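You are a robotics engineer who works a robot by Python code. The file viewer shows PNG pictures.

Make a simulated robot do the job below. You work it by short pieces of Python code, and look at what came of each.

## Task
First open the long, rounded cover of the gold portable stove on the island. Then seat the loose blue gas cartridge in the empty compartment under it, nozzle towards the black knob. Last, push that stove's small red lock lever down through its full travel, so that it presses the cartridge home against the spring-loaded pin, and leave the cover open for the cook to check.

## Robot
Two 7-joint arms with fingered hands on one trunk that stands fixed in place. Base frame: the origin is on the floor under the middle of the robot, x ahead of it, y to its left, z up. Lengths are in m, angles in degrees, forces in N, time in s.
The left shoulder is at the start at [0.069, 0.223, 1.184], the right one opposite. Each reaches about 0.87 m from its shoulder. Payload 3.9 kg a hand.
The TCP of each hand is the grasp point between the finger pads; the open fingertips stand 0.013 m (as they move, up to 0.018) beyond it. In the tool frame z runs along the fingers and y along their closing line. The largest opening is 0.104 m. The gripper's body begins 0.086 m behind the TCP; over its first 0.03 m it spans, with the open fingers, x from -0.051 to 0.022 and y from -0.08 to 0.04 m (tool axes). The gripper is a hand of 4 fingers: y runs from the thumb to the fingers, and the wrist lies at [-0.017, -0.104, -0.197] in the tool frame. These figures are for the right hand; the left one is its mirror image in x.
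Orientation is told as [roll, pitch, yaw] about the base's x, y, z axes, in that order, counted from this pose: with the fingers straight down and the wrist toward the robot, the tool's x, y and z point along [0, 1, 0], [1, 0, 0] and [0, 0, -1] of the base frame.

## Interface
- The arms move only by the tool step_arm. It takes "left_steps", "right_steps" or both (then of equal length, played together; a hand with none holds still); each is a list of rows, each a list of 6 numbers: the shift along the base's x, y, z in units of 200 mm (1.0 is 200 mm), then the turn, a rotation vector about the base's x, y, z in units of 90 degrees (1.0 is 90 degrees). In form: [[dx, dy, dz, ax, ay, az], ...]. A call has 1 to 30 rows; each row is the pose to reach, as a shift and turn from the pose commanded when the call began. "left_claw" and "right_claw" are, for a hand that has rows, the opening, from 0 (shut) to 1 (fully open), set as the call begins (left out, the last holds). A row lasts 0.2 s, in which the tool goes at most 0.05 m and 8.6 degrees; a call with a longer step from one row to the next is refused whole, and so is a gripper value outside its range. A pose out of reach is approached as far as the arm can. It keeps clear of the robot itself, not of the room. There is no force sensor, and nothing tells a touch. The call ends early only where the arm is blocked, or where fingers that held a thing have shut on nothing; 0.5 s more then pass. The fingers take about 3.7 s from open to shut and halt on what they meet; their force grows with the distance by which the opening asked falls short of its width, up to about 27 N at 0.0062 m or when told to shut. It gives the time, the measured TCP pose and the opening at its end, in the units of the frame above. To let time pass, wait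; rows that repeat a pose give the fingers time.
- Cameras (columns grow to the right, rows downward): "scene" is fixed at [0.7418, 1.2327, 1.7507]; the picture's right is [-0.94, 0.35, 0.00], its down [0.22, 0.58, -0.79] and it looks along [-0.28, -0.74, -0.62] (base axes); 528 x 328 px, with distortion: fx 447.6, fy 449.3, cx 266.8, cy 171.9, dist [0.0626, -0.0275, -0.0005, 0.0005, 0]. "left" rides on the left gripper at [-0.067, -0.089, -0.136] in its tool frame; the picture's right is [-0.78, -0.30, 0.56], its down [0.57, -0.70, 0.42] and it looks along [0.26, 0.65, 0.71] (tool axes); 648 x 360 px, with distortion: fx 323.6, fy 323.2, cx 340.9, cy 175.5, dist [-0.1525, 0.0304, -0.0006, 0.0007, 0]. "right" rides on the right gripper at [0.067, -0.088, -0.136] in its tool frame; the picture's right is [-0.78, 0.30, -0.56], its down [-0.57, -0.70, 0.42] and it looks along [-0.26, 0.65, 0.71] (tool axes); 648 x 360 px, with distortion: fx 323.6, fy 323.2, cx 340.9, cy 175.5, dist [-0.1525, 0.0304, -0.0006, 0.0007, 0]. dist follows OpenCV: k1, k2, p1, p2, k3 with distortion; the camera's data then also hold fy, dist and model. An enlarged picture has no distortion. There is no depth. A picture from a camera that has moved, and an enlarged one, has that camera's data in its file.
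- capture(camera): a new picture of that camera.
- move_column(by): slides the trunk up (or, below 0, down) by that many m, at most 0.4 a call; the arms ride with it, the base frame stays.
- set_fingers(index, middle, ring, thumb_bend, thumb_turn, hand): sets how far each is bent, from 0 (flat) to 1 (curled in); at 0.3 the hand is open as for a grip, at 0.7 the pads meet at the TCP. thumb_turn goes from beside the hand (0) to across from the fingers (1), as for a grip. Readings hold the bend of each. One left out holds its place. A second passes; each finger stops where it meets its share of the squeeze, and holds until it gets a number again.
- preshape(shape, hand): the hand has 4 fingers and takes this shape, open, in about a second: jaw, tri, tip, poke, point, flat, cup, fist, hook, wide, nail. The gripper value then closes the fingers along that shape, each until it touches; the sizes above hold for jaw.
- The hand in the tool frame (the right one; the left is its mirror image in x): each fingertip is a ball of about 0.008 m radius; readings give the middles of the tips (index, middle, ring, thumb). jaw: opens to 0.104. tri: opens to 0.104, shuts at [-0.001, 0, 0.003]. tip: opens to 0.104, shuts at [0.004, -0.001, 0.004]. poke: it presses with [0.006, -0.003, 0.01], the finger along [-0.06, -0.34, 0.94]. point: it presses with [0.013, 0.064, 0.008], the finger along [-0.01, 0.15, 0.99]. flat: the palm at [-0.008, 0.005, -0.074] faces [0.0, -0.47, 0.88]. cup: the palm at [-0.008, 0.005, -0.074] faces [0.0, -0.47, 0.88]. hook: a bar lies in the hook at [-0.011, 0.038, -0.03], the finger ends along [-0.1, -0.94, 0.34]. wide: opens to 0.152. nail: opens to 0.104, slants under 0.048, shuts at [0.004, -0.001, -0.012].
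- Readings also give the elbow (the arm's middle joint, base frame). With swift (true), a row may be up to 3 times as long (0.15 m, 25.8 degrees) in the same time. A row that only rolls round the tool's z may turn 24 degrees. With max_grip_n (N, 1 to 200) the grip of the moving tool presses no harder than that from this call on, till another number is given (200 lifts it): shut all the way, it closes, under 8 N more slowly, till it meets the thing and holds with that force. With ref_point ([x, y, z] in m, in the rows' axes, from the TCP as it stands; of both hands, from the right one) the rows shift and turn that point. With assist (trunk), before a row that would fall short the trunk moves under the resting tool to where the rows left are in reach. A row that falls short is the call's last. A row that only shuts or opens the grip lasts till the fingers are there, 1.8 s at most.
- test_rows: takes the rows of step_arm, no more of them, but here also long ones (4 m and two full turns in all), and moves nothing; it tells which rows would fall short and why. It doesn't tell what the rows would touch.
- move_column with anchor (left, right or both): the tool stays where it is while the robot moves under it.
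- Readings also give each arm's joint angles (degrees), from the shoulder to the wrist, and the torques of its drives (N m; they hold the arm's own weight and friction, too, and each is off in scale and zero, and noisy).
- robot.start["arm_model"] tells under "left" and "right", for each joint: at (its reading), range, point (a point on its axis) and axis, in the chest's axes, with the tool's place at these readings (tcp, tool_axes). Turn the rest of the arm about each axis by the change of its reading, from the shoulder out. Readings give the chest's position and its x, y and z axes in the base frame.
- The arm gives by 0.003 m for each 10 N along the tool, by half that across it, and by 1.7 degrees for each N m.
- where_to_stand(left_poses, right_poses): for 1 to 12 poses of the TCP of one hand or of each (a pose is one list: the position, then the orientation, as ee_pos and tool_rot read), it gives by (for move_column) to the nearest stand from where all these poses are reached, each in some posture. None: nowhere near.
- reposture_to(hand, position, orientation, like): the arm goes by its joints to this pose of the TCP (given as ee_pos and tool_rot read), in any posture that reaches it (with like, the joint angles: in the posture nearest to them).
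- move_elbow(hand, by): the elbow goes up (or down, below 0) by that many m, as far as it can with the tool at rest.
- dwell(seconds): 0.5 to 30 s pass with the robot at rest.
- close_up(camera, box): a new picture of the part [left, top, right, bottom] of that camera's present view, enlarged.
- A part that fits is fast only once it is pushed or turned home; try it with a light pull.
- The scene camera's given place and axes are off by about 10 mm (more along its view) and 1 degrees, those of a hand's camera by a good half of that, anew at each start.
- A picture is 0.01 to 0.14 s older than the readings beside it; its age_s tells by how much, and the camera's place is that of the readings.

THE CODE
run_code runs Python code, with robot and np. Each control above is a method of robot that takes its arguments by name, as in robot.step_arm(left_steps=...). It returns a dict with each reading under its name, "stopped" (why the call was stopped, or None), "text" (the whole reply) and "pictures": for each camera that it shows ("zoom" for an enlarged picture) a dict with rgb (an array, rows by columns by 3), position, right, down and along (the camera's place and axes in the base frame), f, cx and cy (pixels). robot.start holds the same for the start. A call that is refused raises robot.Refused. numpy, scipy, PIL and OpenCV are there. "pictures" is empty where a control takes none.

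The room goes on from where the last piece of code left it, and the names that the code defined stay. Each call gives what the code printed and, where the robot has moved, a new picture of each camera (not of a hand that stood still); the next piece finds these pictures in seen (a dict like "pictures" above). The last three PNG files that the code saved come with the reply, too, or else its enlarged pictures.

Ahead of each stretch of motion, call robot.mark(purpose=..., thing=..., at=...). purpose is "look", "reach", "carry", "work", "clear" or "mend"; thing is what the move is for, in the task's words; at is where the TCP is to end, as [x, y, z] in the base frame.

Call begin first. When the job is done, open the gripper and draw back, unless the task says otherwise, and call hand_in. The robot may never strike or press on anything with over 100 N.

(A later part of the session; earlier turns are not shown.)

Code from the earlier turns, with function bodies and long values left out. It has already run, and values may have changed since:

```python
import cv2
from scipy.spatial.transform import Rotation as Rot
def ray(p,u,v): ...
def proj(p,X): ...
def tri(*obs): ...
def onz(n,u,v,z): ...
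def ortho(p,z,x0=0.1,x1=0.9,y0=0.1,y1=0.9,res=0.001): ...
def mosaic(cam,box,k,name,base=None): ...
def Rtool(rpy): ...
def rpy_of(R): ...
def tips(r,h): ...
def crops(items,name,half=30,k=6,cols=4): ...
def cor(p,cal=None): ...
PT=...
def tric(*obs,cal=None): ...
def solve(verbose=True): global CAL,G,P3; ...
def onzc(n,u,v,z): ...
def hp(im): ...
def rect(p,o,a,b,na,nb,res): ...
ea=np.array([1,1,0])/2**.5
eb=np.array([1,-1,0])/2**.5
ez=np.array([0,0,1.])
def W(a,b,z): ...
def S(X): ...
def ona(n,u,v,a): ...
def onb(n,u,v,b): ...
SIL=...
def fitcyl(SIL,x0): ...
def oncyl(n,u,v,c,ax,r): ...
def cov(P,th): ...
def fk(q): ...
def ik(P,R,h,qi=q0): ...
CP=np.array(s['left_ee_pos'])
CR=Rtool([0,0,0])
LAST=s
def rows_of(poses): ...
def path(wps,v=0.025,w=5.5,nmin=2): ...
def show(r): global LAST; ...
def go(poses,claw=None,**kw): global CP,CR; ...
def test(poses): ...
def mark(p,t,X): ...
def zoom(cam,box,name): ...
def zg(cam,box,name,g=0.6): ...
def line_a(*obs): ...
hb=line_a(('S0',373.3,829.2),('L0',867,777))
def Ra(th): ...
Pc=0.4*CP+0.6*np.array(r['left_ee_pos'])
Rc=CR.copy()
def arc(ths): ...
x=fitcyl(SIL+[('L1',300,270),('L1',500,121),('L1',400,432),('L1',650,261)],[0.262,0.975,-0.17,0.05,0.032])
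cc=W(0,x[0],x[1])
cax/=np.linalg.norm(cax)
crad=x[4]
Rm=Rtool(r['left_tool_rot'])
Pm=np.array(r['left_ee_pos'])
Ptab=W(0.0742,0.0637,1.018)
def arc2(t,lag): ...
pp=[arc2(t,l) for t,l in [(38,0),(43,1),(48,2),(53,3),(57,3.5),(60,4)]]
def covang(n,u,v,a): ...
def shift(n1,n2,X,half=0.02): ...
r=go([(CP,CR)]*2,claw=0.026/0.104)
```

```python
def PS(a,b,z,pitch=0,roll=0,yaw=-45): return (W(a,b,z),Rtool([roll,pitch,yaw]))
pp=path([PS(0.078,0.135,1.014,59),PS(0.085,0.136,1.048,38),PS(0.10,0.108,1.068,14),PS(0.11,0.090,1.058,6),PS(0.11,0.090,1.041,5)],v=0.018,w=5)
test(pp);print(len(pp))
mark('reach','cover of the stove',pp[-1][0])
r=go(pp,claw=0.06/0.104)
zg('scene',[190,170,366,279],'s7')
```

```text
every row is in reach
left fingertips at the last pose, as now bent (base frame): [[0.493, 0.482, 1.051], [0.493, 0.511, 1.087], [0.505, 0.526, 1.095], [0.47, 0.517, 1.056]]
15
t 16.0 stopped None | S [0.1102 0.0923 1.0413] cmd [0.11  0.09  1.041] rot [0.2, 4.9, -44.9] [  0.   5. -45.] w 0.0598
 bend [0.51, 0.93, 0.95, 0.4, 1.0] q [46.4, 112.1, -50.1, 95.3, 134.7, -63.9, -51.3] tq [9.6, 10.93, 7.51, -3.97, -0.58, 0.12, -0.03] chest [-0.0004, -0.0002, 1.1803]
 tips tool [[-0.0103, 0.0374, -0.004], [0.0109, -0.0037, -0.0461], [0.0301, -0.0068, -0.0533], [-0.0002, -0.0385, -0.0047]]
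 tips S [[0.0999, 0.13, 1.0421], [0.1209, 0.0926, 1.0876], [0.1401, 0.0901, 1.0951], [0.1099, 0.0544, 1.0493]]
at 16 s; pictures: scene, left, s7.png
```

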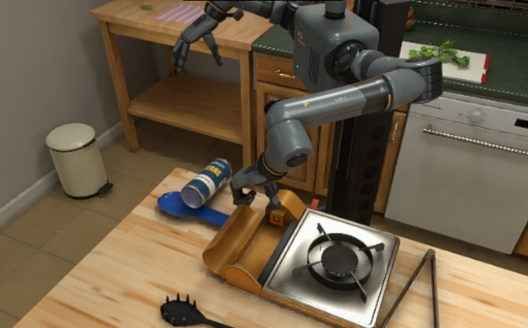

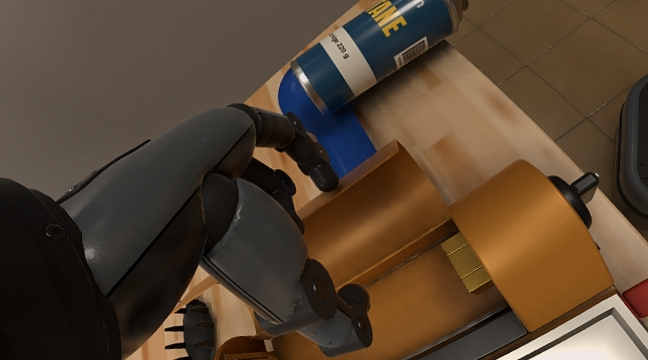

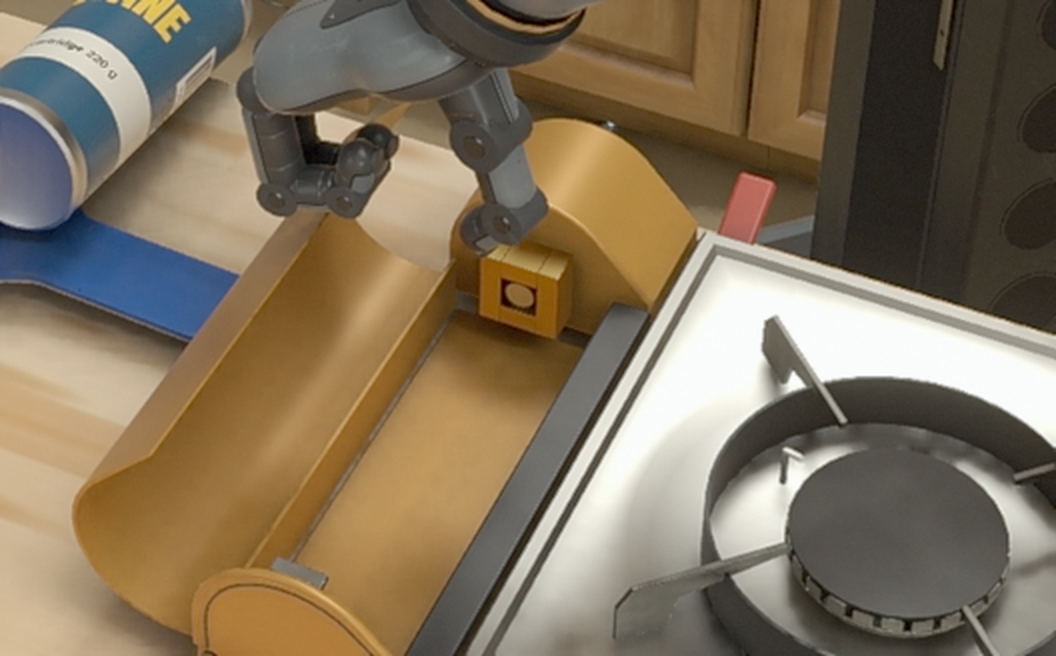

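```python
print(covang('s7',152/2,456/2,0.260))
print('stove shift mm',shift('S0','s7',W(0.02,-0.02,0.9766)))
mosaic('scene',[200,185,330,295],6,'S8')
mosaic('left',[200,0,648,360],3,'L8')
```

```text
(array([0.26  , 0.1104, 1.0469]), np.float64(0.09278046564875446), np.float64(13.04363664112726))
stove shift mm (array([0.0684, 0.193 ]), 1.0038170364379884)
S8 (657, 778, 3) 6
L8 (1307, 1606, 3) 12
at 16 s; pictures: S8.png, L8.png
```

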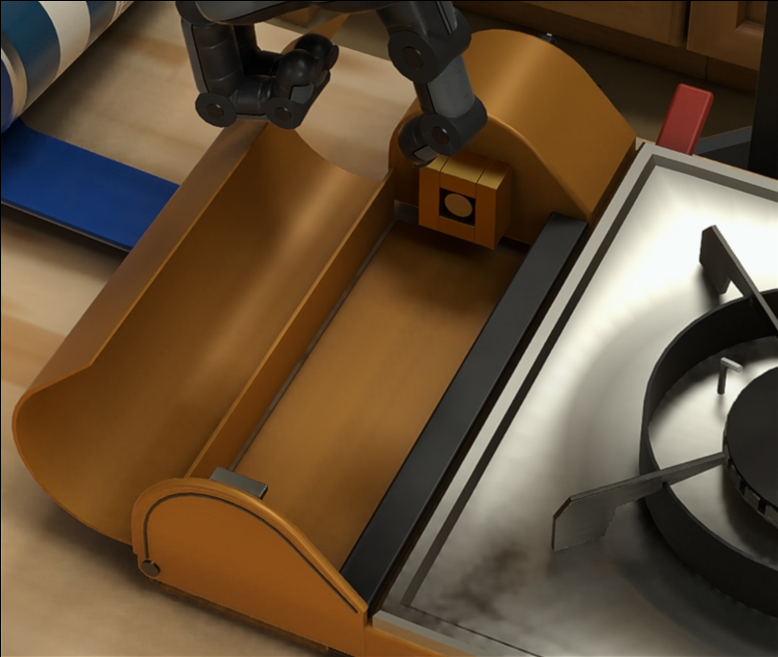

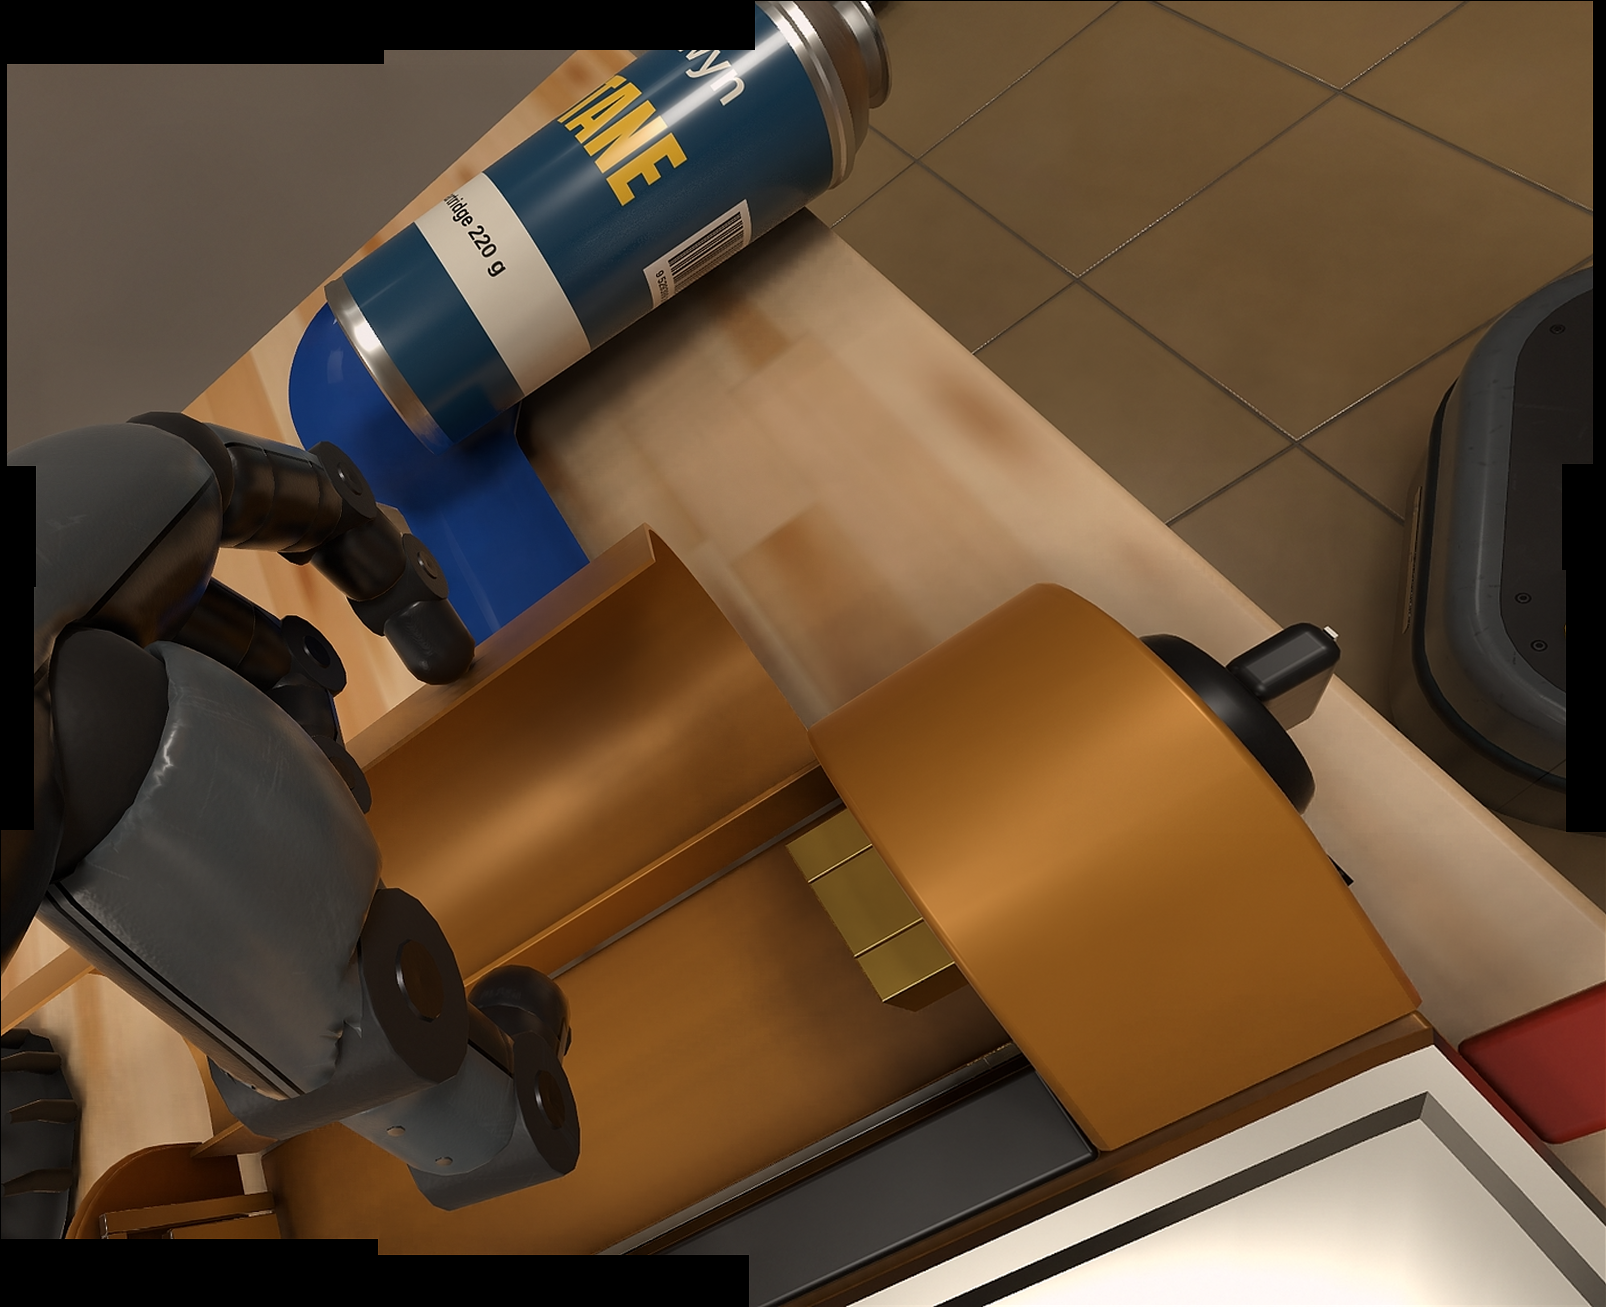

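```python
zg('left',[195,315,303,360],'l8r')
crops([('S8',419,168),('L8',786,847),('S8',496,190),('L8',884,1002),('S8',494,249),('L8',916,1010),('S8',586,222),('L8',1097,1153),('S8',552,212),('L8',1028,1070),('S8',218,467),('S8',266,486),('L8',1427,1092),('L8',1421,1121),('L8',1433,1045),('L8',686,158)],'c1')
```

```text
at 16 s; pictures: l8r.png, c1.png
```

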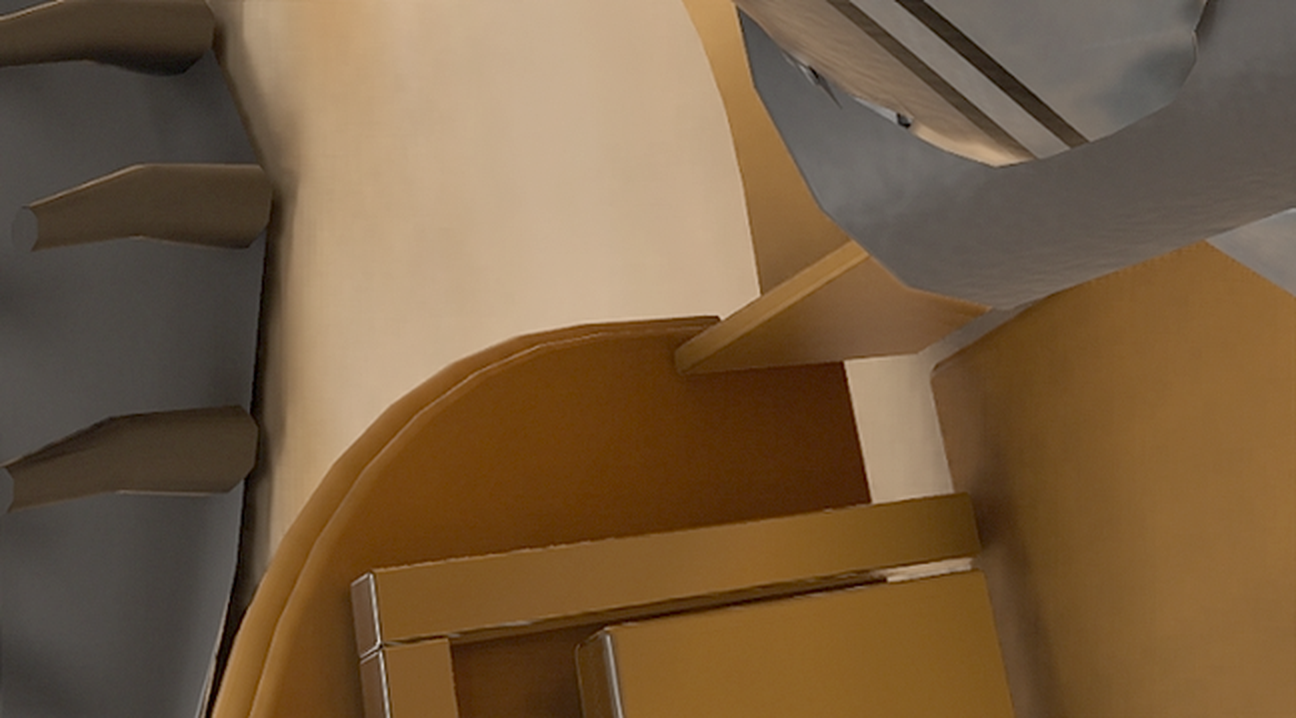

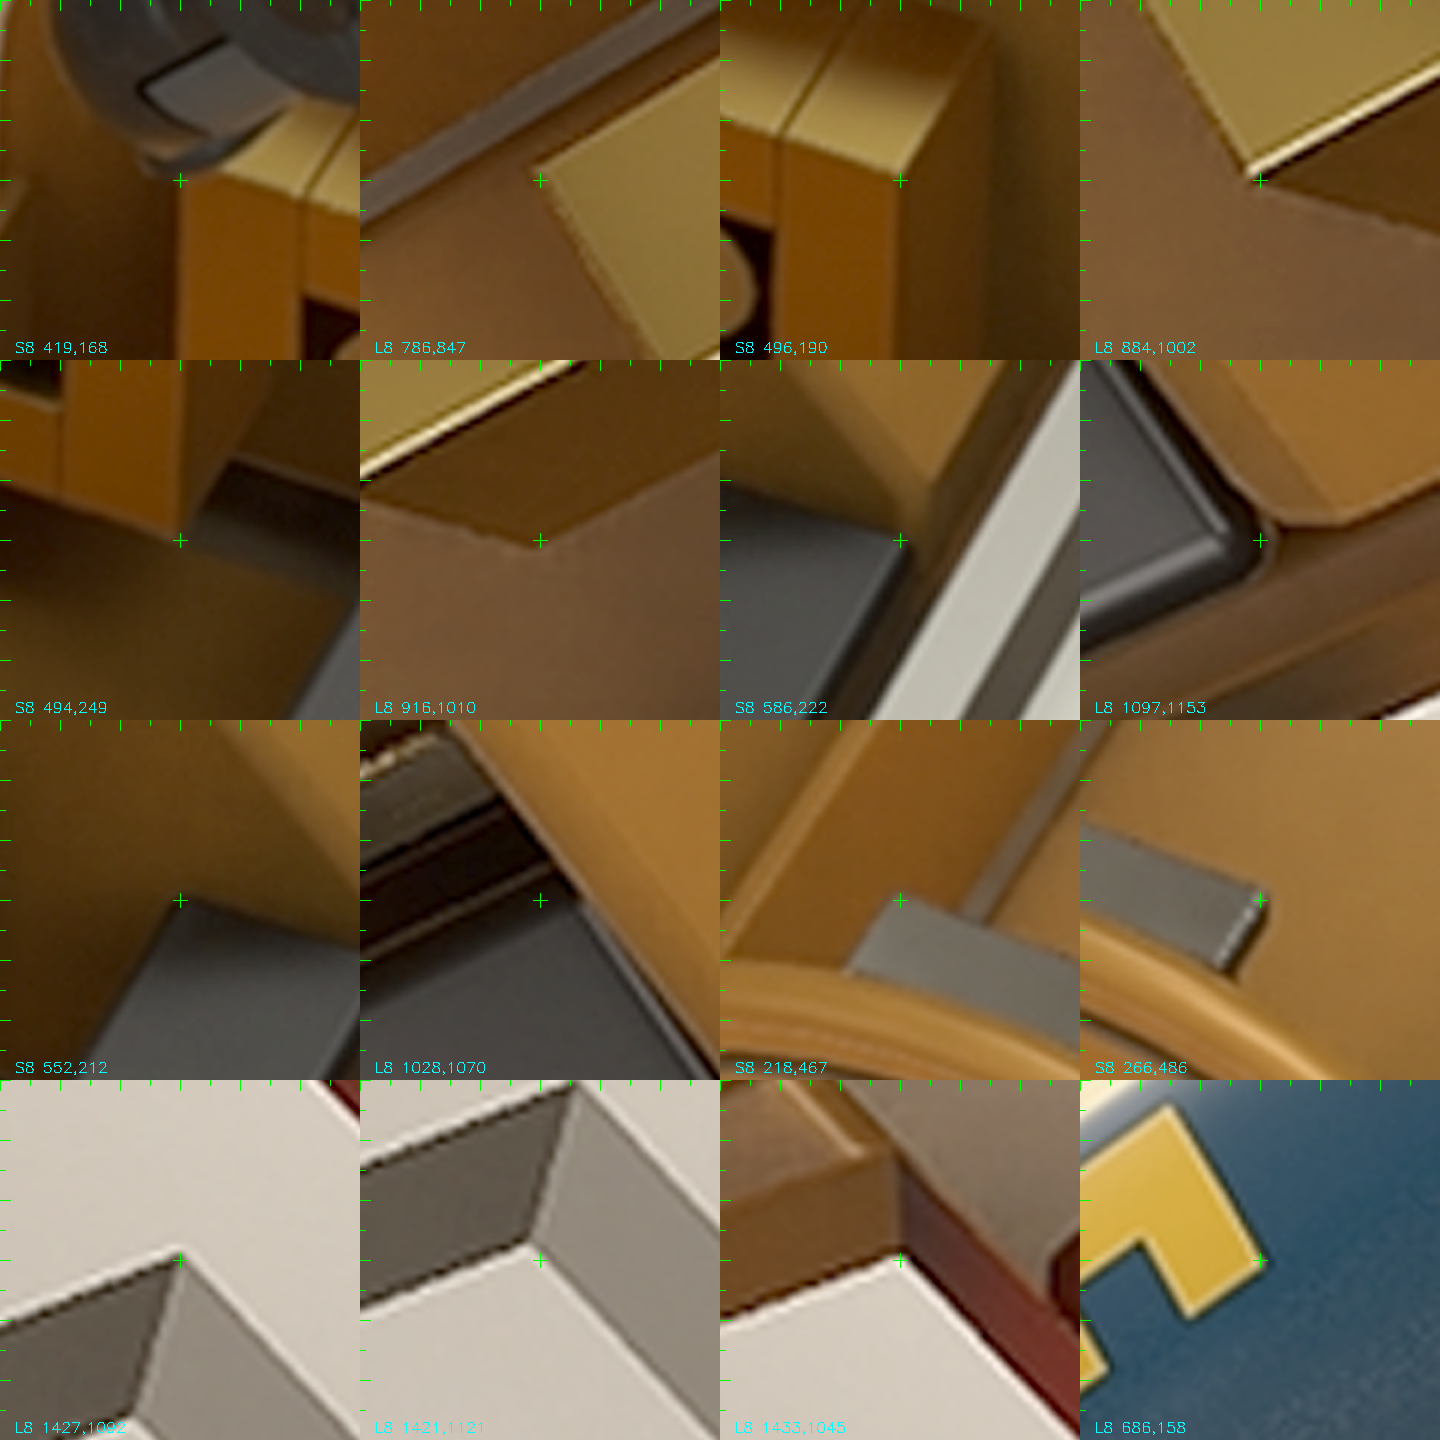

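```python
for k,uv in {'Etop':(687.3,158.7),'plate_in':(1427,1090.7),'plate_in2':(1419,1117.2),'plate_out':(1433,1043.7)}.items():
    print(k,proj(cor('L8'),P3[k])-uv);PT[k].append(('L8',*uv))
PT['sock_ti']=[('S8',496.2,189.5),('L8',881.7,1001.5)]
PT['sock_bi']=[('S8',493.8,248.8),('L8',915.5,1011.5)]
PT['sock_m']=[('S8',476,182.5),('L8',854,956)]
PT['sock_m2']=[('S8',439.3,171.2),('L8',808,882)]
PT['push_to']=[('S8',217.5,465.8),('l8r',373/2,571/2)]
PT['rail']=[('S8',586,222),('L8',1091.5,1153.3)]
solve(False)
for k in P3:print(k,S(P3[k]),tric(*PT[k])[1])
a0=S(P3['sock_ti'])[0]
print('hole',[ona('S8',u,v,a0) for u,v in [(439.5,187),(475.5,198),(474.5,226),(439,215)]])
print('sock outer',S(onzc('L8',785,845,P3['sock_ti'][2])))
print('rail inner',S(onzc('S8',551.5,211.5,P3['rail'][2])),S(onzc('S8',340,569,P3['rail'][2])),S(onzc('L8',1000,1085,P3['rail'][2])))
print('push',S(onzc('S8',266,484,P3['push_to'][2])),S(onzc('l8r',352/2,581/2,P3['push_to'][2])))
ap=S(P3['push_to'])[0]
print('pusher bottom',ona('l8r',968/2,493/2,ap),ona('l8r',977/2,557/2,ap),'frame',ona('l8r',383/2,645/2,ap),ona('l8r',450/2,638/2,ap),'pad',ona('l8r',608/2,628/2,ap),ona('l8r',984/2,570/2,ap), onb('l8r',608/2,628/2,0.0585),onb('l8r',984/2,570/2,0.0585))
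print('outer wall top',line_a(('S8',391,172),('S8',190,472),('L8',815,767),('L8',470,985),('l8r',345,182)))
print('outer wall bot',line_a(('S8',393,222),('S8',232,465),('L8',840,800),('L8',556,972)))
print('floor edge',line_a(('S8',398,221),('S8',235,469),('L8',843,806),('L8',560,979)))
x=fitcyl(SIL+[('L1',300,270),('L1',500,121),('L1',400,432),('L1',650,261),('L8',400,233),('L8',620,79),('L8',500,410),('L8',780,224)],[0.262,0.975,-0.17,0.05,0.032])
cc=W(0,x[0],x[1]);cax=ea+x[2]*eb+x[3]*ez;cax/=np.linalg.norm(cax);crad=x[4]
print(cc,cax,np.degrees(np.arctan2(cax[1],cax[0])),np.degrees(np.arcsin(cax[2])))
print('noz',(P3['noz']-cc)@cax,'base',oncyl('L0',679,330,cc,cax,crad),oncyl('L1',270,391,cc,cax,crad),oncyl('L8',365,366,cc,cax,crad),'shoulder',oncyl('L0',1100,345,cc,cax,crad),'collar',oncyl('L0',1162,347,cc,cax,0.017))
```

```text
Etop [[-1.4792  2.1598]]
plate_in [[-11.1657  -0.4744]]
plate_in2 [[-10.1362  -1.3665]]
plate_out [[-12.5947  -2.4918]]
{'scene': array([ 0.0118, -0.001 ,  0.014 , -0.0058, -0.0036, -0.0086]), 'left': array([-0.0015, -0.0028, -0.0108, -0.0043,  0.0099,  0.0001]), 'right': array([-0.0081,  0.0024,  0.0042, -0.0069, -0.0042, -0.0092])} [ 0.4353 -0.0224  0.334   0.79    0.92  ] cost 64.92242419235662 209
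sd [0.0031 0.0021 0.003  0.0018 0.0028 0.0027 0.0006 0.0006 0.0009 0.0018 0.0019 0.002  0.001  0.0007 0.0011 0.0023 0.0021 0.002  0.0023 0.002  0.0007
 0.0025 1.    ]
g [0.0483 0.2543 1.0097] [0.0006, 0.0003, 0.0002, 0.0007]
Etop [-0.0117  0.2509  0.9978] [0.0007, 0.0002, 0.0004, 0.0009, 0.0001]
Ebot [0.0101 0.2504 1.0003] [0.0005, 0.0002, 0.0002, 0.0007]
labr [0.2313 0.0707 1.0137] [0.0002, 0.0007, 0.0007]
plate_in [ 0.0056 -0.0051  0.9776] [0.0007, 0.0002, 0.0009, 0.0003]
plate_in2 [ 0.0086 -0.0078  0.9755] [0.0006, 0.0001, 0.0008, 0.0002]
plate_out [0.0004 0.0001 0.9782] [0.0001, 0.0002, 0.0006, 0.0003]
tabf [0.0601 0.0639 1.0207] [0.0001, 0.0002, 0.0003]
tabr [0.0885 0.064  1.0209] [0.0001, 0.0001]
noz [-0.0828  0.2774  0.9691] [0.0008, 0.0008]
seam [0.0513 0.0041 0.9784] [0.0003, 0.0003]
sock_ti [0.0674 0.039  0.9929] [0.0001, 0.0001]
sock_bi [0.0671 0.0391 0.9592] [0.0002, 0.0002]
sock_m [0.0673 0.0479 0.9931] [0.0, 0.0]
sock_m2 [0.0674 0.064  0.993 ] [0.0001, 0.0001]
push_to [0.2513 0.0714 1.0088] [0.0041, 0.0041]
rail [0.0526 0.0053 0.9756] [0.0002, 0.0002]
hole [array([0.0674, 0.0639, 0.9842]), array([0.0674, 0.048 , 0.9846]), array([0.0674, 0.048 , 0.9688]), array([0.0674, 0.0639, 0.9684])]
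sock outer [0.0675 0.0724 0.9929]
rail inner [0.0529 0.0204 0.9756] [0.2511 0.0201 0.9756] [0.0592 0.0199 0.9756]
push [0.2523 0.0478 1.0088] [0.2553 0.0759 1.0088]
pusher bottom [0.2513 0.0753 0.9521] [0.2513 0.0706 0.9526] frame [0.2513 0.0706 1.0103] [0.2513 0.0704 1.0048] pad [0.2513 0.0695 0.991 ] [0.2513 0.0696 0.9522] [0.2109 0.0585 1.0297] [0.2108 0.0585 0.9984]
outer wall top [0.0854 0.9841]
outer wall bot [0.0894 0.9448]
floor edge [0.0872 0.9459]
[ 0.2769  0.9783 -0.0146  0.1278  0.0327] [ 0.0003  0.0001  0.0002  0.0003 -0.0002 -0.0004  0.0001  0.0003  0.     -0.     -0.0004 -0.0005  0.001   0.0023 -0.      0.0009 -0.0008 -0.0001
 -0.0002 -0.     -0.0005 -0.0019 -0.0008  0.0003]
[0.5385 0.2938 0.9783] [0.6911 0.7115 0.1267] 45.833666242373994 7.280871111984773
noz -0.08332167140415331 base 0.10031721645372377 0.09952136647493896 0.10096738790424237 shoulder -0.05649187954624952 collar -0.07623173917735136
at 16 s; pictures: none, as the robot has not moved
```

```python
for uv in [(373,571),(608,628),(383,645)]:
    X=tric(('S8',217.5,465.8),('l8r',uv[0]/2,uv[1]/2));print(uv,S(X[0]),X[1])
del PT['push_to'];solve(False)
for k in P3:print(k,S(P3[k]),tric(*PT[k])[1])
for uv in [(373,571),(608,628),(383,645)]:
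    X=tric(('S8',217.5,465.8),('l8r',uv[0]/2,uv[1]/2));print(uv,S(X[0]),X[1])
for z in (0.985,0.99,0.995,1.0,1.005):print(z,S(onzc('S8',217.5,465.8,z)),S(onzc('S8',266,484,z)))
for uv in [(968,493),(977,557),(984,570),(932,372),(885,577),(845,362),(871,502)]:print(uv,S(onzc('l8r',uv[0]/2,uv[1]/2,0.9445)))
print('outer wall top',line_a(('S8',391,172),('S8',190,472),('L8',815,767),('L8',470,985),('l8r',345,182)), onb('l8r',345,186,0.0885))
print('outer wall top',line_a(('S8',391,172),('S8',190,472),('L8',815,767),('L8',470,985)))
zg('scene',[215,250,265,281],'s8r')
```

```text
(373, 571) [0.2513 0.0714 1.0088] [0.0041, 0.0041]
(608, 628) [0.2447 0.0695 0.9981] [0.0019, 0.0019]
(383, 645) [0.2519 0.069  1.0089] [0.0019, 0.0019]
{'scene': array([ 0.013 ,  0.0001,  0.015 , -0.0047, -0.0046, -0.0107]), 'left': array([-0.0015, -0.0028, -0.0111, -0.0042,  0.0095,  0.0009]), 'right': array([-0.008 ,  0.0025,  0.0042, -0.0067, -0.0044, -0.009 ])} [ 0.4357 -0.0221  0.334   0.7899  0.92  ] cost 41.90434909731444 205
sd [0.0031 0.0021 0.0031 0.0018 0.0028 0.0027 0.0006 0.0006 0.0009 0.0017 0.0019 0.002  0.001  0.0007 0.0011 0.0023 0.0021 0.002  0.0023 0.002  0.0007
 0.0025 1.    ]
g [0.0482 0.2542 1.0097] [0.0003, 0.0003, 0.0001, 0.0005]
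Etop [-0.0118  0.2508  0.9979] [0.0005, 0.0002, 0.0003, 0.0008, 0.0001]
Ebot [0.01   0.2504 1.0003] [0.0003, 0.0002, 0.0002, 0.0005]
labr [0.2312 0.0704 1.0141] [0.0003, 0.0008, 0.0006]
plate_in [ 0.0056 -0.0053  0.9782] [0.0006, 0.0002, 0.0009, 0.0002]
plate_in2 [ 0.0086 -0.008   0.9761] [0.0006, 0.0002, 0.0008, 0.0001]
plate_out [ 0.0004 -0.0001  0.9787] [0.0001, 0.0003, 0.0006, 0.0003]
tabf [0.06   0.0637 1.021 ] [0.0001, 0.0002, 0.0003]
tabr [0.0885 0.0637 1.0211] [0.0, 0.0]
noz [-0.0829  0.2774  0.969 ] [0.0008, 0.0008]
seam [0.0513 0.0039 0.9789] [0.0003, 0.0003]
sock_ti [0.0673 0.0388 0.9933] [0.0, 0.0]
sock_bi [0.0671 0.0388 0.9597] [0.0002, 0.0002]
sock_m [0.0672 0.0477 0.9935] [0.0, 0.0]
sock_m2 [0.0673 0.0637 0.9933] [0.0, 0.0]
rail [0.0525 0.0051 0.9762] [0.0001, 0.0001]
(373, 571) [0.2511 0.071  1.0091] [0.0044, 0.0044]
(608, 628) [0.2446 0.0691 0.9985] [0.0016, 0.0016]
(383, 645) [0.2518 0.0686 1.0093] [0.0023, 0.0023]
0.985 [0.2344 0.0766 0.985 ] [0.2345 0.0568 0.985 ]
0.99 [0.2381 0.0744 0.99  ] [0.2381 0.0548 0.99  ]
0.995 [0.2418 0.0722 0.995 ] [0.2418 0.0528 0.995 ]
1.0 [0.2455 0.0701 1.    ] [0.2455 0.0507 1.    ]
1.005 [0.2491 0.0679 1.005 ] [0.2492 0.0487 1.005 ]
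(968, 493) [0.2583 0.0774 0.9445]
(977, 557) [0.2588 0.0726 0.9445]
(984, 570) [0.2583 0.0714 0.9445]
(932, 372) [0.2594 0.0874 0.9445]
(885, 577) [0.2687 0.0749 0.9445]
(845, 362) [0.2685 0.092  0.9445]
(871, 502) [0.2686 0.0807 0.9445]
outer wall top [0.0871 0.9793] [0.2581 0.0885 0.9728]
outer wall top [0.0879 0.9774]
at 16 s; pictures: s8r.png
```

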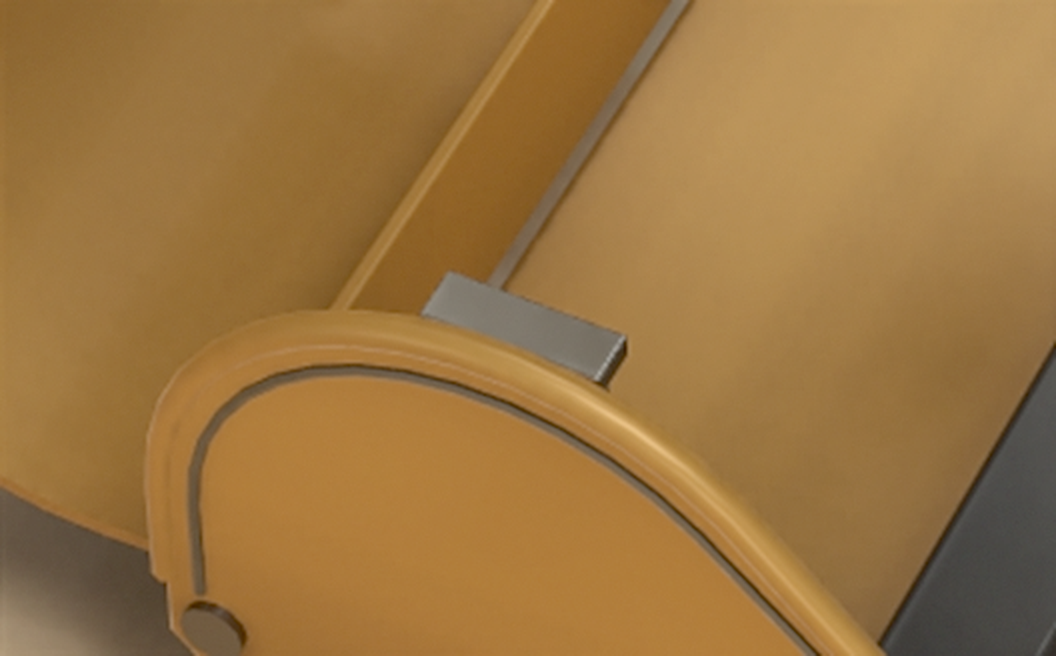

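```python
def Raxis(ax,pitch):
    xx=ax/np.linalg.norm(ax);yy=np.cross(xx,ez);yy/=np.linalg.norm(yy);zz=np.cross(xx,yy)
    return Rot.from_rotvec(xx*np.radians(pitch)).as_matrix()@np.c_[xx,yy,zz]
cax=np.array([0.6913,0.7117,0.1235]);cax/=np.linalg.norm(cax)
Rk=Raxis(cax,3);print(rpy_of(Rk))
Pk=cc+0.012*cax-Rk[:,2]*(0.007+0.003)
Pkh=Pk-Rk[:,2]*0.06
pp=path([PS(0.108,0.113,1.045,5),PS(0.095,0.14,1.076,5,1),PS(0.03,0.245,1.078,3,6,-44.3),(Pkh,Rk)],v=0.022)
test(pp+[(Pk,Rk),PS(0.02,0.27,1.10,3),PS(0.165,0.056,1.105,3),PS(0.165,0.056,0.987,3)]);print(len(pp))
mark('reach','blue gas cartridge',Pk)
r=go(pp)
r=robot.preshape(shape='jaw',hand='left');show(r)
zg('scene',[150,140,370,300],'s9')
```

```text
[  7.105    2.977  -43.7961]
every row is in reach
left fingertips at the last pose, as now bent (base frame): [[0.519, 0.533, 0.989], [0.506, 0.575, 1.033], [0.518, 0.591, 1.041], [0.472, 0.594, 0.994]]
13
t 19.0 stopped None | S [0.0044 0.2831 1.0491] cmd [0.0033 0.2805 1.0491] rot [6.7, 3.1, -43.9] [  7.1   3.  -43.8] w 0.0598
 bend [0.52, 0.93, 0.95, 0.4, 1.0] q [51.5, 98.3, -43.9, 121.4, 99.6, -54.5, -6.3] tq [13.22, 7.54, 9.65, -2.77, -1.0, 0.84, 0.09] chest [0.0, 0.0001, 1.1803]
 tips tool [[-0.01, 0.036, -0.0038], [0.0109, -0.0037, -0.0461], [0.0301, -0.0068, -0.0533], [-0.0002, -0.0385, -0.0047]]
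 tips S [[-0.0053, 0.3194, 1.0498], [0.0098, 0.2819, 1.0963], [0.028, 0.2789, 1.1058], [0.0029, 0.245, 1.0558]]
t 19.9 stopped None | S [0.0045 0.2826 1.0494] cmd [0.0033 0.2805 1.0491] rot [6.8, 3.1, -44.0] [  7.1   3.  -43.8] w 0.0959
 bend [0.31, 0.33, 0.36, 0.34, 0.98] q [51.5, 98.4, -43.9, 121.4, 99.7, -54.5, -6.4] tq [14.15, 7.06, 9.71, -2.92, -0.97, 0.87, 0.12] chest [-0.0003, 0.0001, 1.1803]
 tips tool [[-0.0125, 0.057, 0.0031], [0.0106, 0.0567, 0.0042], [0.0342, 0.051, 0.0018], [0.0008, -0.0587, 0.0021]]
 tips S [[-0.0065, 0.3394, 1.0418], [0.0165, 0.3388, 1.0434], [0.0396, 0.333, 1.0489], [0.0045, 0.2238, 1.0506]]
at 20 s; pictures: scene, left, s9.png
```

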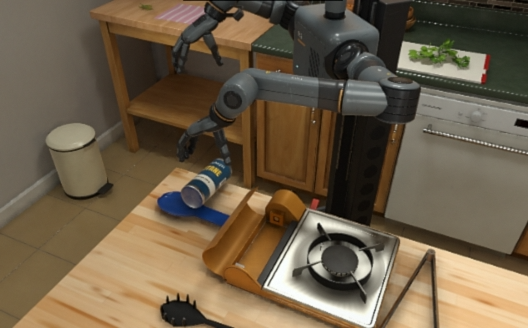

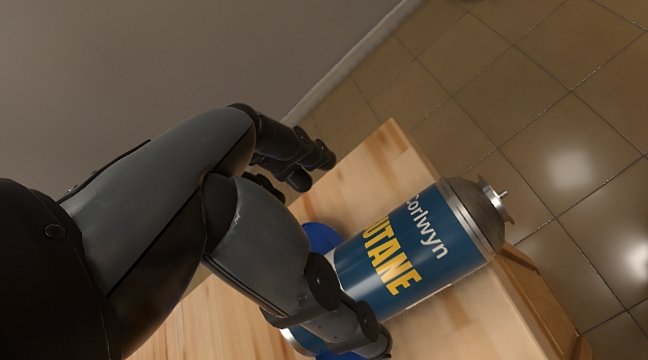

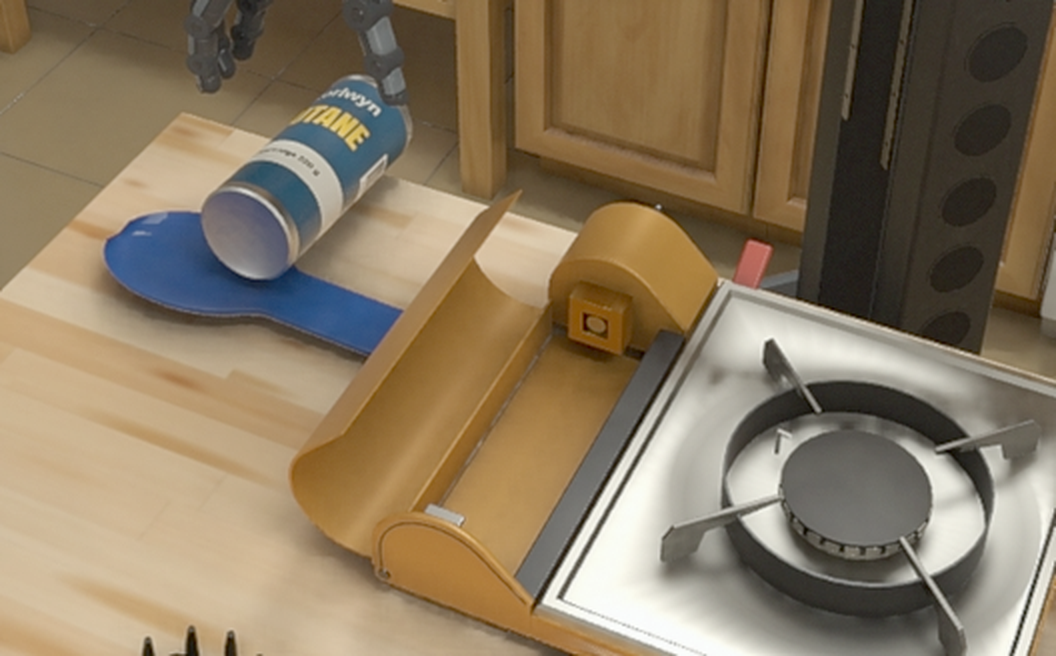

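```python
print(covang('s9',347/2,432/2,0.261),covang('s9',521/2,190/2,0.052))
zg('scene',[160,110,260,172],'s9h')
mosaic('left',[300,150,520,330],3,'L9')
print(proj(cor('s9h'),tips(r,'left'))*2)
it=[('L9',*proj(cor('L9'),P3[k])[0]) for k in('Etop','Ebot','noz')];crops(it,'c1');print(it)
```

```text
(array([0.261 , 0.1063, 1.0527]), np.float64(0.0976781958967614), np.float64(9.949227522178079)) (array([0.052 , 0.1109, 1.0495]), np.float64(0.09545065889460913), np.float64(13.011966617042651))
L9 (587, 740, 3) 4
[[323.5338 444.1396]
 [274.6581 488.3412]
 [240.5694 526.7801]
 [702.8798 558.3763]]
[('L9', np.float64(384.7434899514955), np.float64(406.48222044359886)), ('L9', np.float64(296.1549675221203), np.float64(458.55933622617044)), ('L9', np.float64(652.0615428080343), np.float64(139.84771700475937))]
at 23 s; pictures: s9h.png, L9.png, c1.png
```

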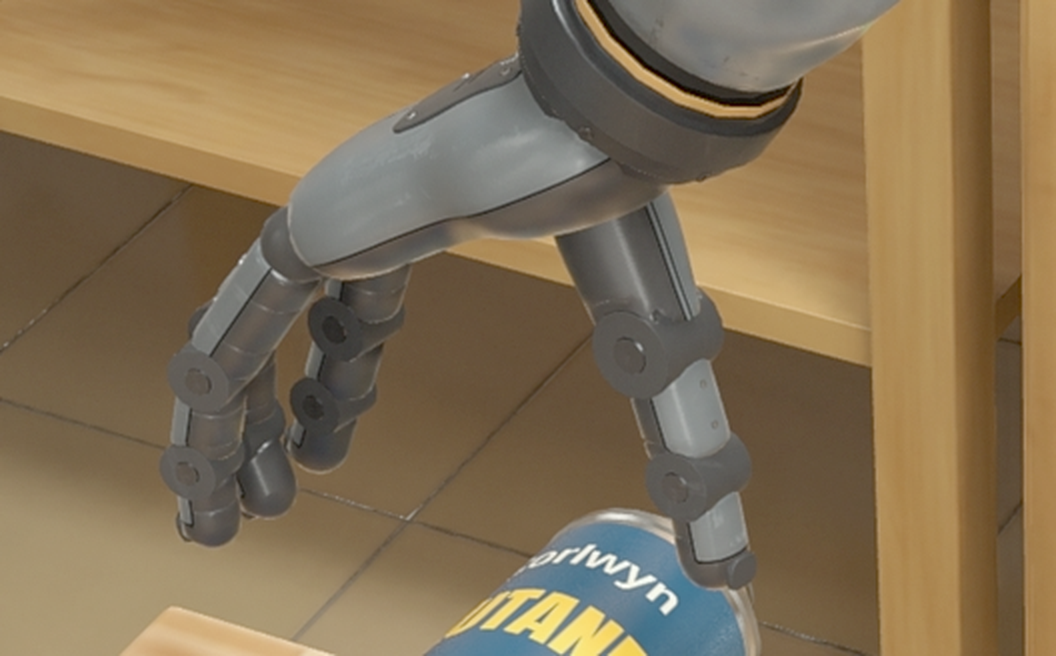

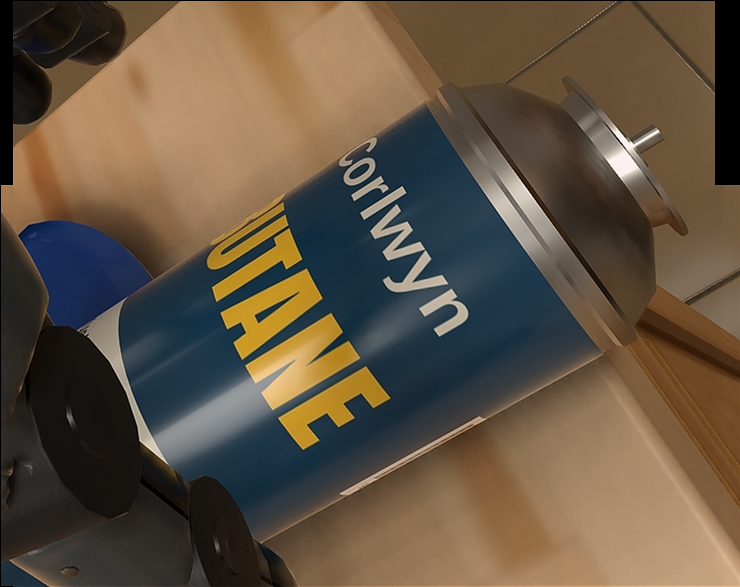

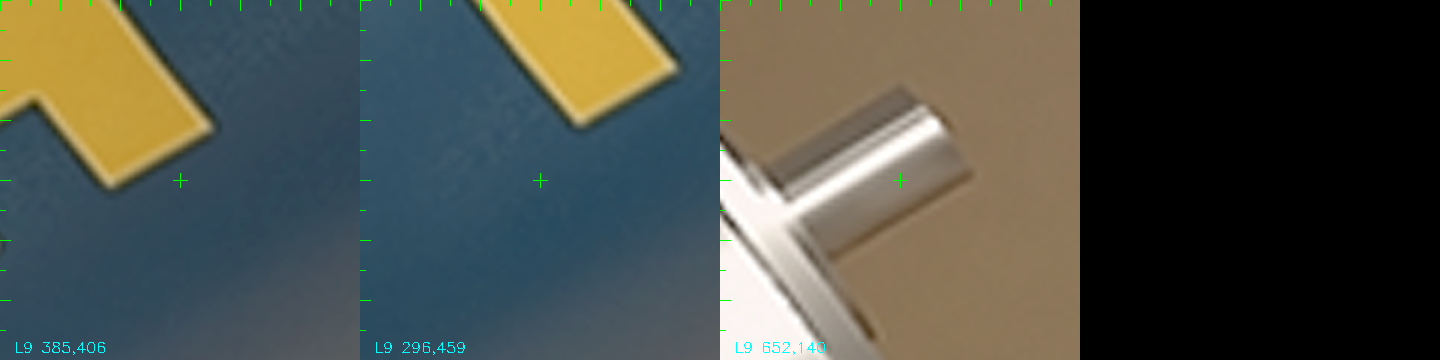

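```python
for k,uv in {'Etop':(390.5,397.8),'Ebot':(302.8,449.7),'noz':(658,131.3)}.items():PT[k].append(('L9',*uv))
r=robot.capture(camera='scene');print(r.keys())
if 'left_fingertips' in r:
    t9=tips(r,'left');print(r['left_fingertips'],proj(cor('s9h'),t9)*2)
solve(False)
for k in P3:print(k,S(P3[k]),tric(*PT[k])[1])
zg('scene',[195,180,305,290],'s9c')
print('edge',line_a(('S8',91,364),('S8',268,124),('L8',655,561),('L8',370,766)))
Rm=Rtool(LAST['left_tool_rot']);Pm=np.array(LAST['left_ee_pos'])
def ontoolx(n,u,v,x,Pm,Rm):
    o,d=ray(cor(n),u,v);o=Rm.T@(o-Pm);d=Rm.T@d;return o+d*(x-o[0])/d[0]
for nm,uv,x in [('ring tip',(211,520),.0356),('ring dip',(186,473),.043),('ring pip',(196,380),.042),('ring mcp',(292,240),.031),('idx tip',(320,444),-.012),('idx dip',(311,404),-.004),('idx pip',(332,325),-.004),('th tip',(708,557),0),('th ip',(674,489),.009),('th mp',(628,355),.011)]:
    print(nm,ontoolx('s9h',uv[0]/2,uv[1]/2,x,Pm,Rm))
```

```text
dict_keys(['stopped', 'text', 'taken', 'pictures'])
{'scene': array([ 0.0091,  0.001 ,  0.0111, -0.0042, -0.001 , -0.0101]), 'left': array([-0.002 , -0.0025, -0.0114, -0.0027,  0.0121,  0.0032]), 'right': array([-0.008 ,  0.0028,  0.0048, -0.0099, -0.004 , -0.0087])} [ 0.4334 -0.02    0.3336  0.7868  0.92  ] cost 47.71306619301219 211
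sd [0.0027 0.0021 0.0028 0.0018 0.0023 0.0026 0.0005 0.0006 0.0008 0.0015 0.0016 0.0016 0.001  0.0008 0.001  0.0019 0.002  0.0021 0.0021 0.0017 0.0007
 0.002  1.    ]
g [0.0476 0.255  1.0086] [0.0003, 0.0003, 0.0002, 0.0006]
Etop [-0.0127  0.2515  0.9968] [0.0005, 0.0004, 0.0002, 0.001, 0.0001, 0.0005]
Ebot [0.0092 0.2512 0.9991] [0.0003, 0.0002, 0.0001, 0.0008, 0.0006]
labr [0.2319 0.0711 1.0131] [0.0004, 0.0005, 0.0003]
plate_in [ 0.0057 -0.0058  0.9774] [0.0007, 0.0001, 0.001, 0.0002]
plate_in2 [ 0.0087 -0.0085  0.9753] [0.0006, 0.0002, 0.0009, 0.0002]
plate_out [ 0.0005 -0.0006  0.978 ] [0.0001, 0.0003, 0.0008, 0.0004]
tabf [0.0602 0.0638 1.0203] [0.0002, 0.0004, 0.0004]
tabr [0.0886 0.0639 1.0202] [0.0, 0.0]
noz [-0.0843  0.2777  0.9684] [0.001, 0.0013, 0.0006]
seam [0.0514 0.0037 0.9779] [0.0004, 0.0004]
sock_ti [0.0677 0.0386 0.9926] [0.0, 0.0]
sock_bi [0.0674 0.0386 0.9589] [0.0001, 0.0001]
sock_m [0.0676 0.0476 0.9928] [0.0, 0.0]
sock_m2 [0.0676 0.0636 0.9926] [0.0, 0.0]
rail [0.0529 0.0046 0.9755] [0.0001, 0.0001]
edge [0.1098 1.0494]
ring tip [0.0356 0.0589 0.0011]
ring dip [ 0.043   0.0593 -0.0155]
ring pip [ 0.042   0.0542 -0.0414]
ring mcp [ 0.031   0.0307 -0.0783]
idx tip [-0.012   0.0578  0.003 ]
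idx dip [-0.004   0.0539 -0.013 ]
idx pip [-0.004   0.0456 -0.0368]
th tip [ 0.     -0.0596  0.0022]
th ip [ 0.009  -0.0562 -0.0204]
th mp [ 0.011  -0.0468 -0.0551]
at 26 s; pictures: s9c.png
```

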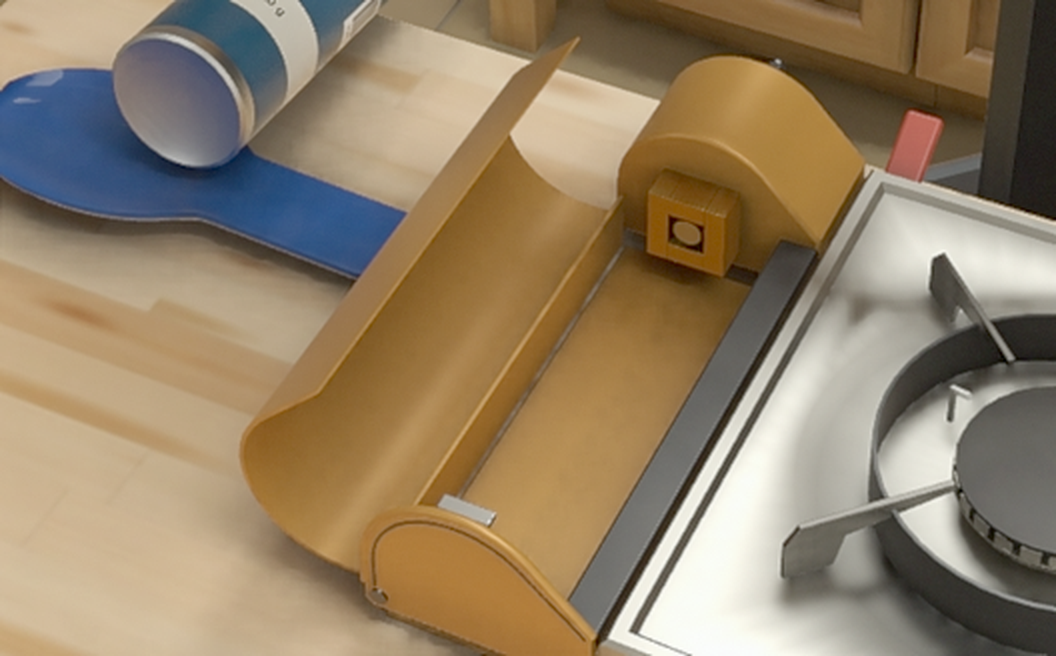

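```python
Pk=cc+0.012*cax-Rk[:,2]*(0.005+0.003)-0.001*ea-0.0012*eb-0.0005*ez
print(S(Pk))
mark('reach','blue gas cartridge',Pk)
r=go(path([(Pk,Rk)],v=0.016),claw=0.082/0.104,max_grip_n=20)
print(S(cc+0.012*cax))
r=go([(CP,CR)],claw=0)
zg('scene',[150,140,250,202],'s10')
```

```text
[0.0099 0.2759 0.9872]
t 27.2 stopped None | S [0.01   0.2749 0.9867] cmd [0.0099 0.2759 0.9872] rot [6.7, 3.2, -43.9] [  7.1   3.  -43.8] w 0.0824
 bend [0.39, 0.38, 0.38, 0.38, 0.99] q [45.4, 96.9, -47.6, 121.7, 93.3, -47.1, -6.6] tq [13.41, 8.32, 9.61, -2.07, -1.03, 0.85, 0.14] chest [-0.0003, 0.0001, 1.1803]
 tips tool [[-0.0119, 0.0476, 0.0042], [0.0105, 0.0488, 0.0037], [0.0339, 0.0492, 0.001], [0.0005, -0.0492, 0.0026]]
 tips S [[-0.0005, 0.3223, 0.9785], [0.0218, 0.3232, 0.9815], [0.0447, 0.3235, 0.9869], [0.0098, 0.2256, 0.9869]]
[0.0119 0.2767 0.9797]
t 28.9 stopped None | S [0.0098 0.2746 0.9872] cmd [0.0099 0.2759 0.9872] rot [6.7, 3.2, -43.9] [  7.1   3.  -43.8] w 0.0576
 bend [0.47, 0.47, 0.47, 0.49, 1.0] q [45.4, 96.9, -47.6, 121.7, 93.4, -47.2, -6.7] tq [14.27, 7.29, 9.53, -2.55, -1.0, 0.73, 0.11] chest [-0.0004, 0.0001, 1.1803]
 tips tool [[-0.0105, 0.0381, 0.0042], [0.011, 0.0377, 0.0049], [0.0329, 0.0374, -0.0005], [-0.0005, -0.0376, 0.0036]]
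 tips S [[0.0005, 0.3126, 0.9797], [0.022, 0.3119, 0.9815], [0.0431, 0.3116, 0.9894], [0.009, 0.2369, 0.9857]]
at 29 s; pictures: scene, left, s10.png
```

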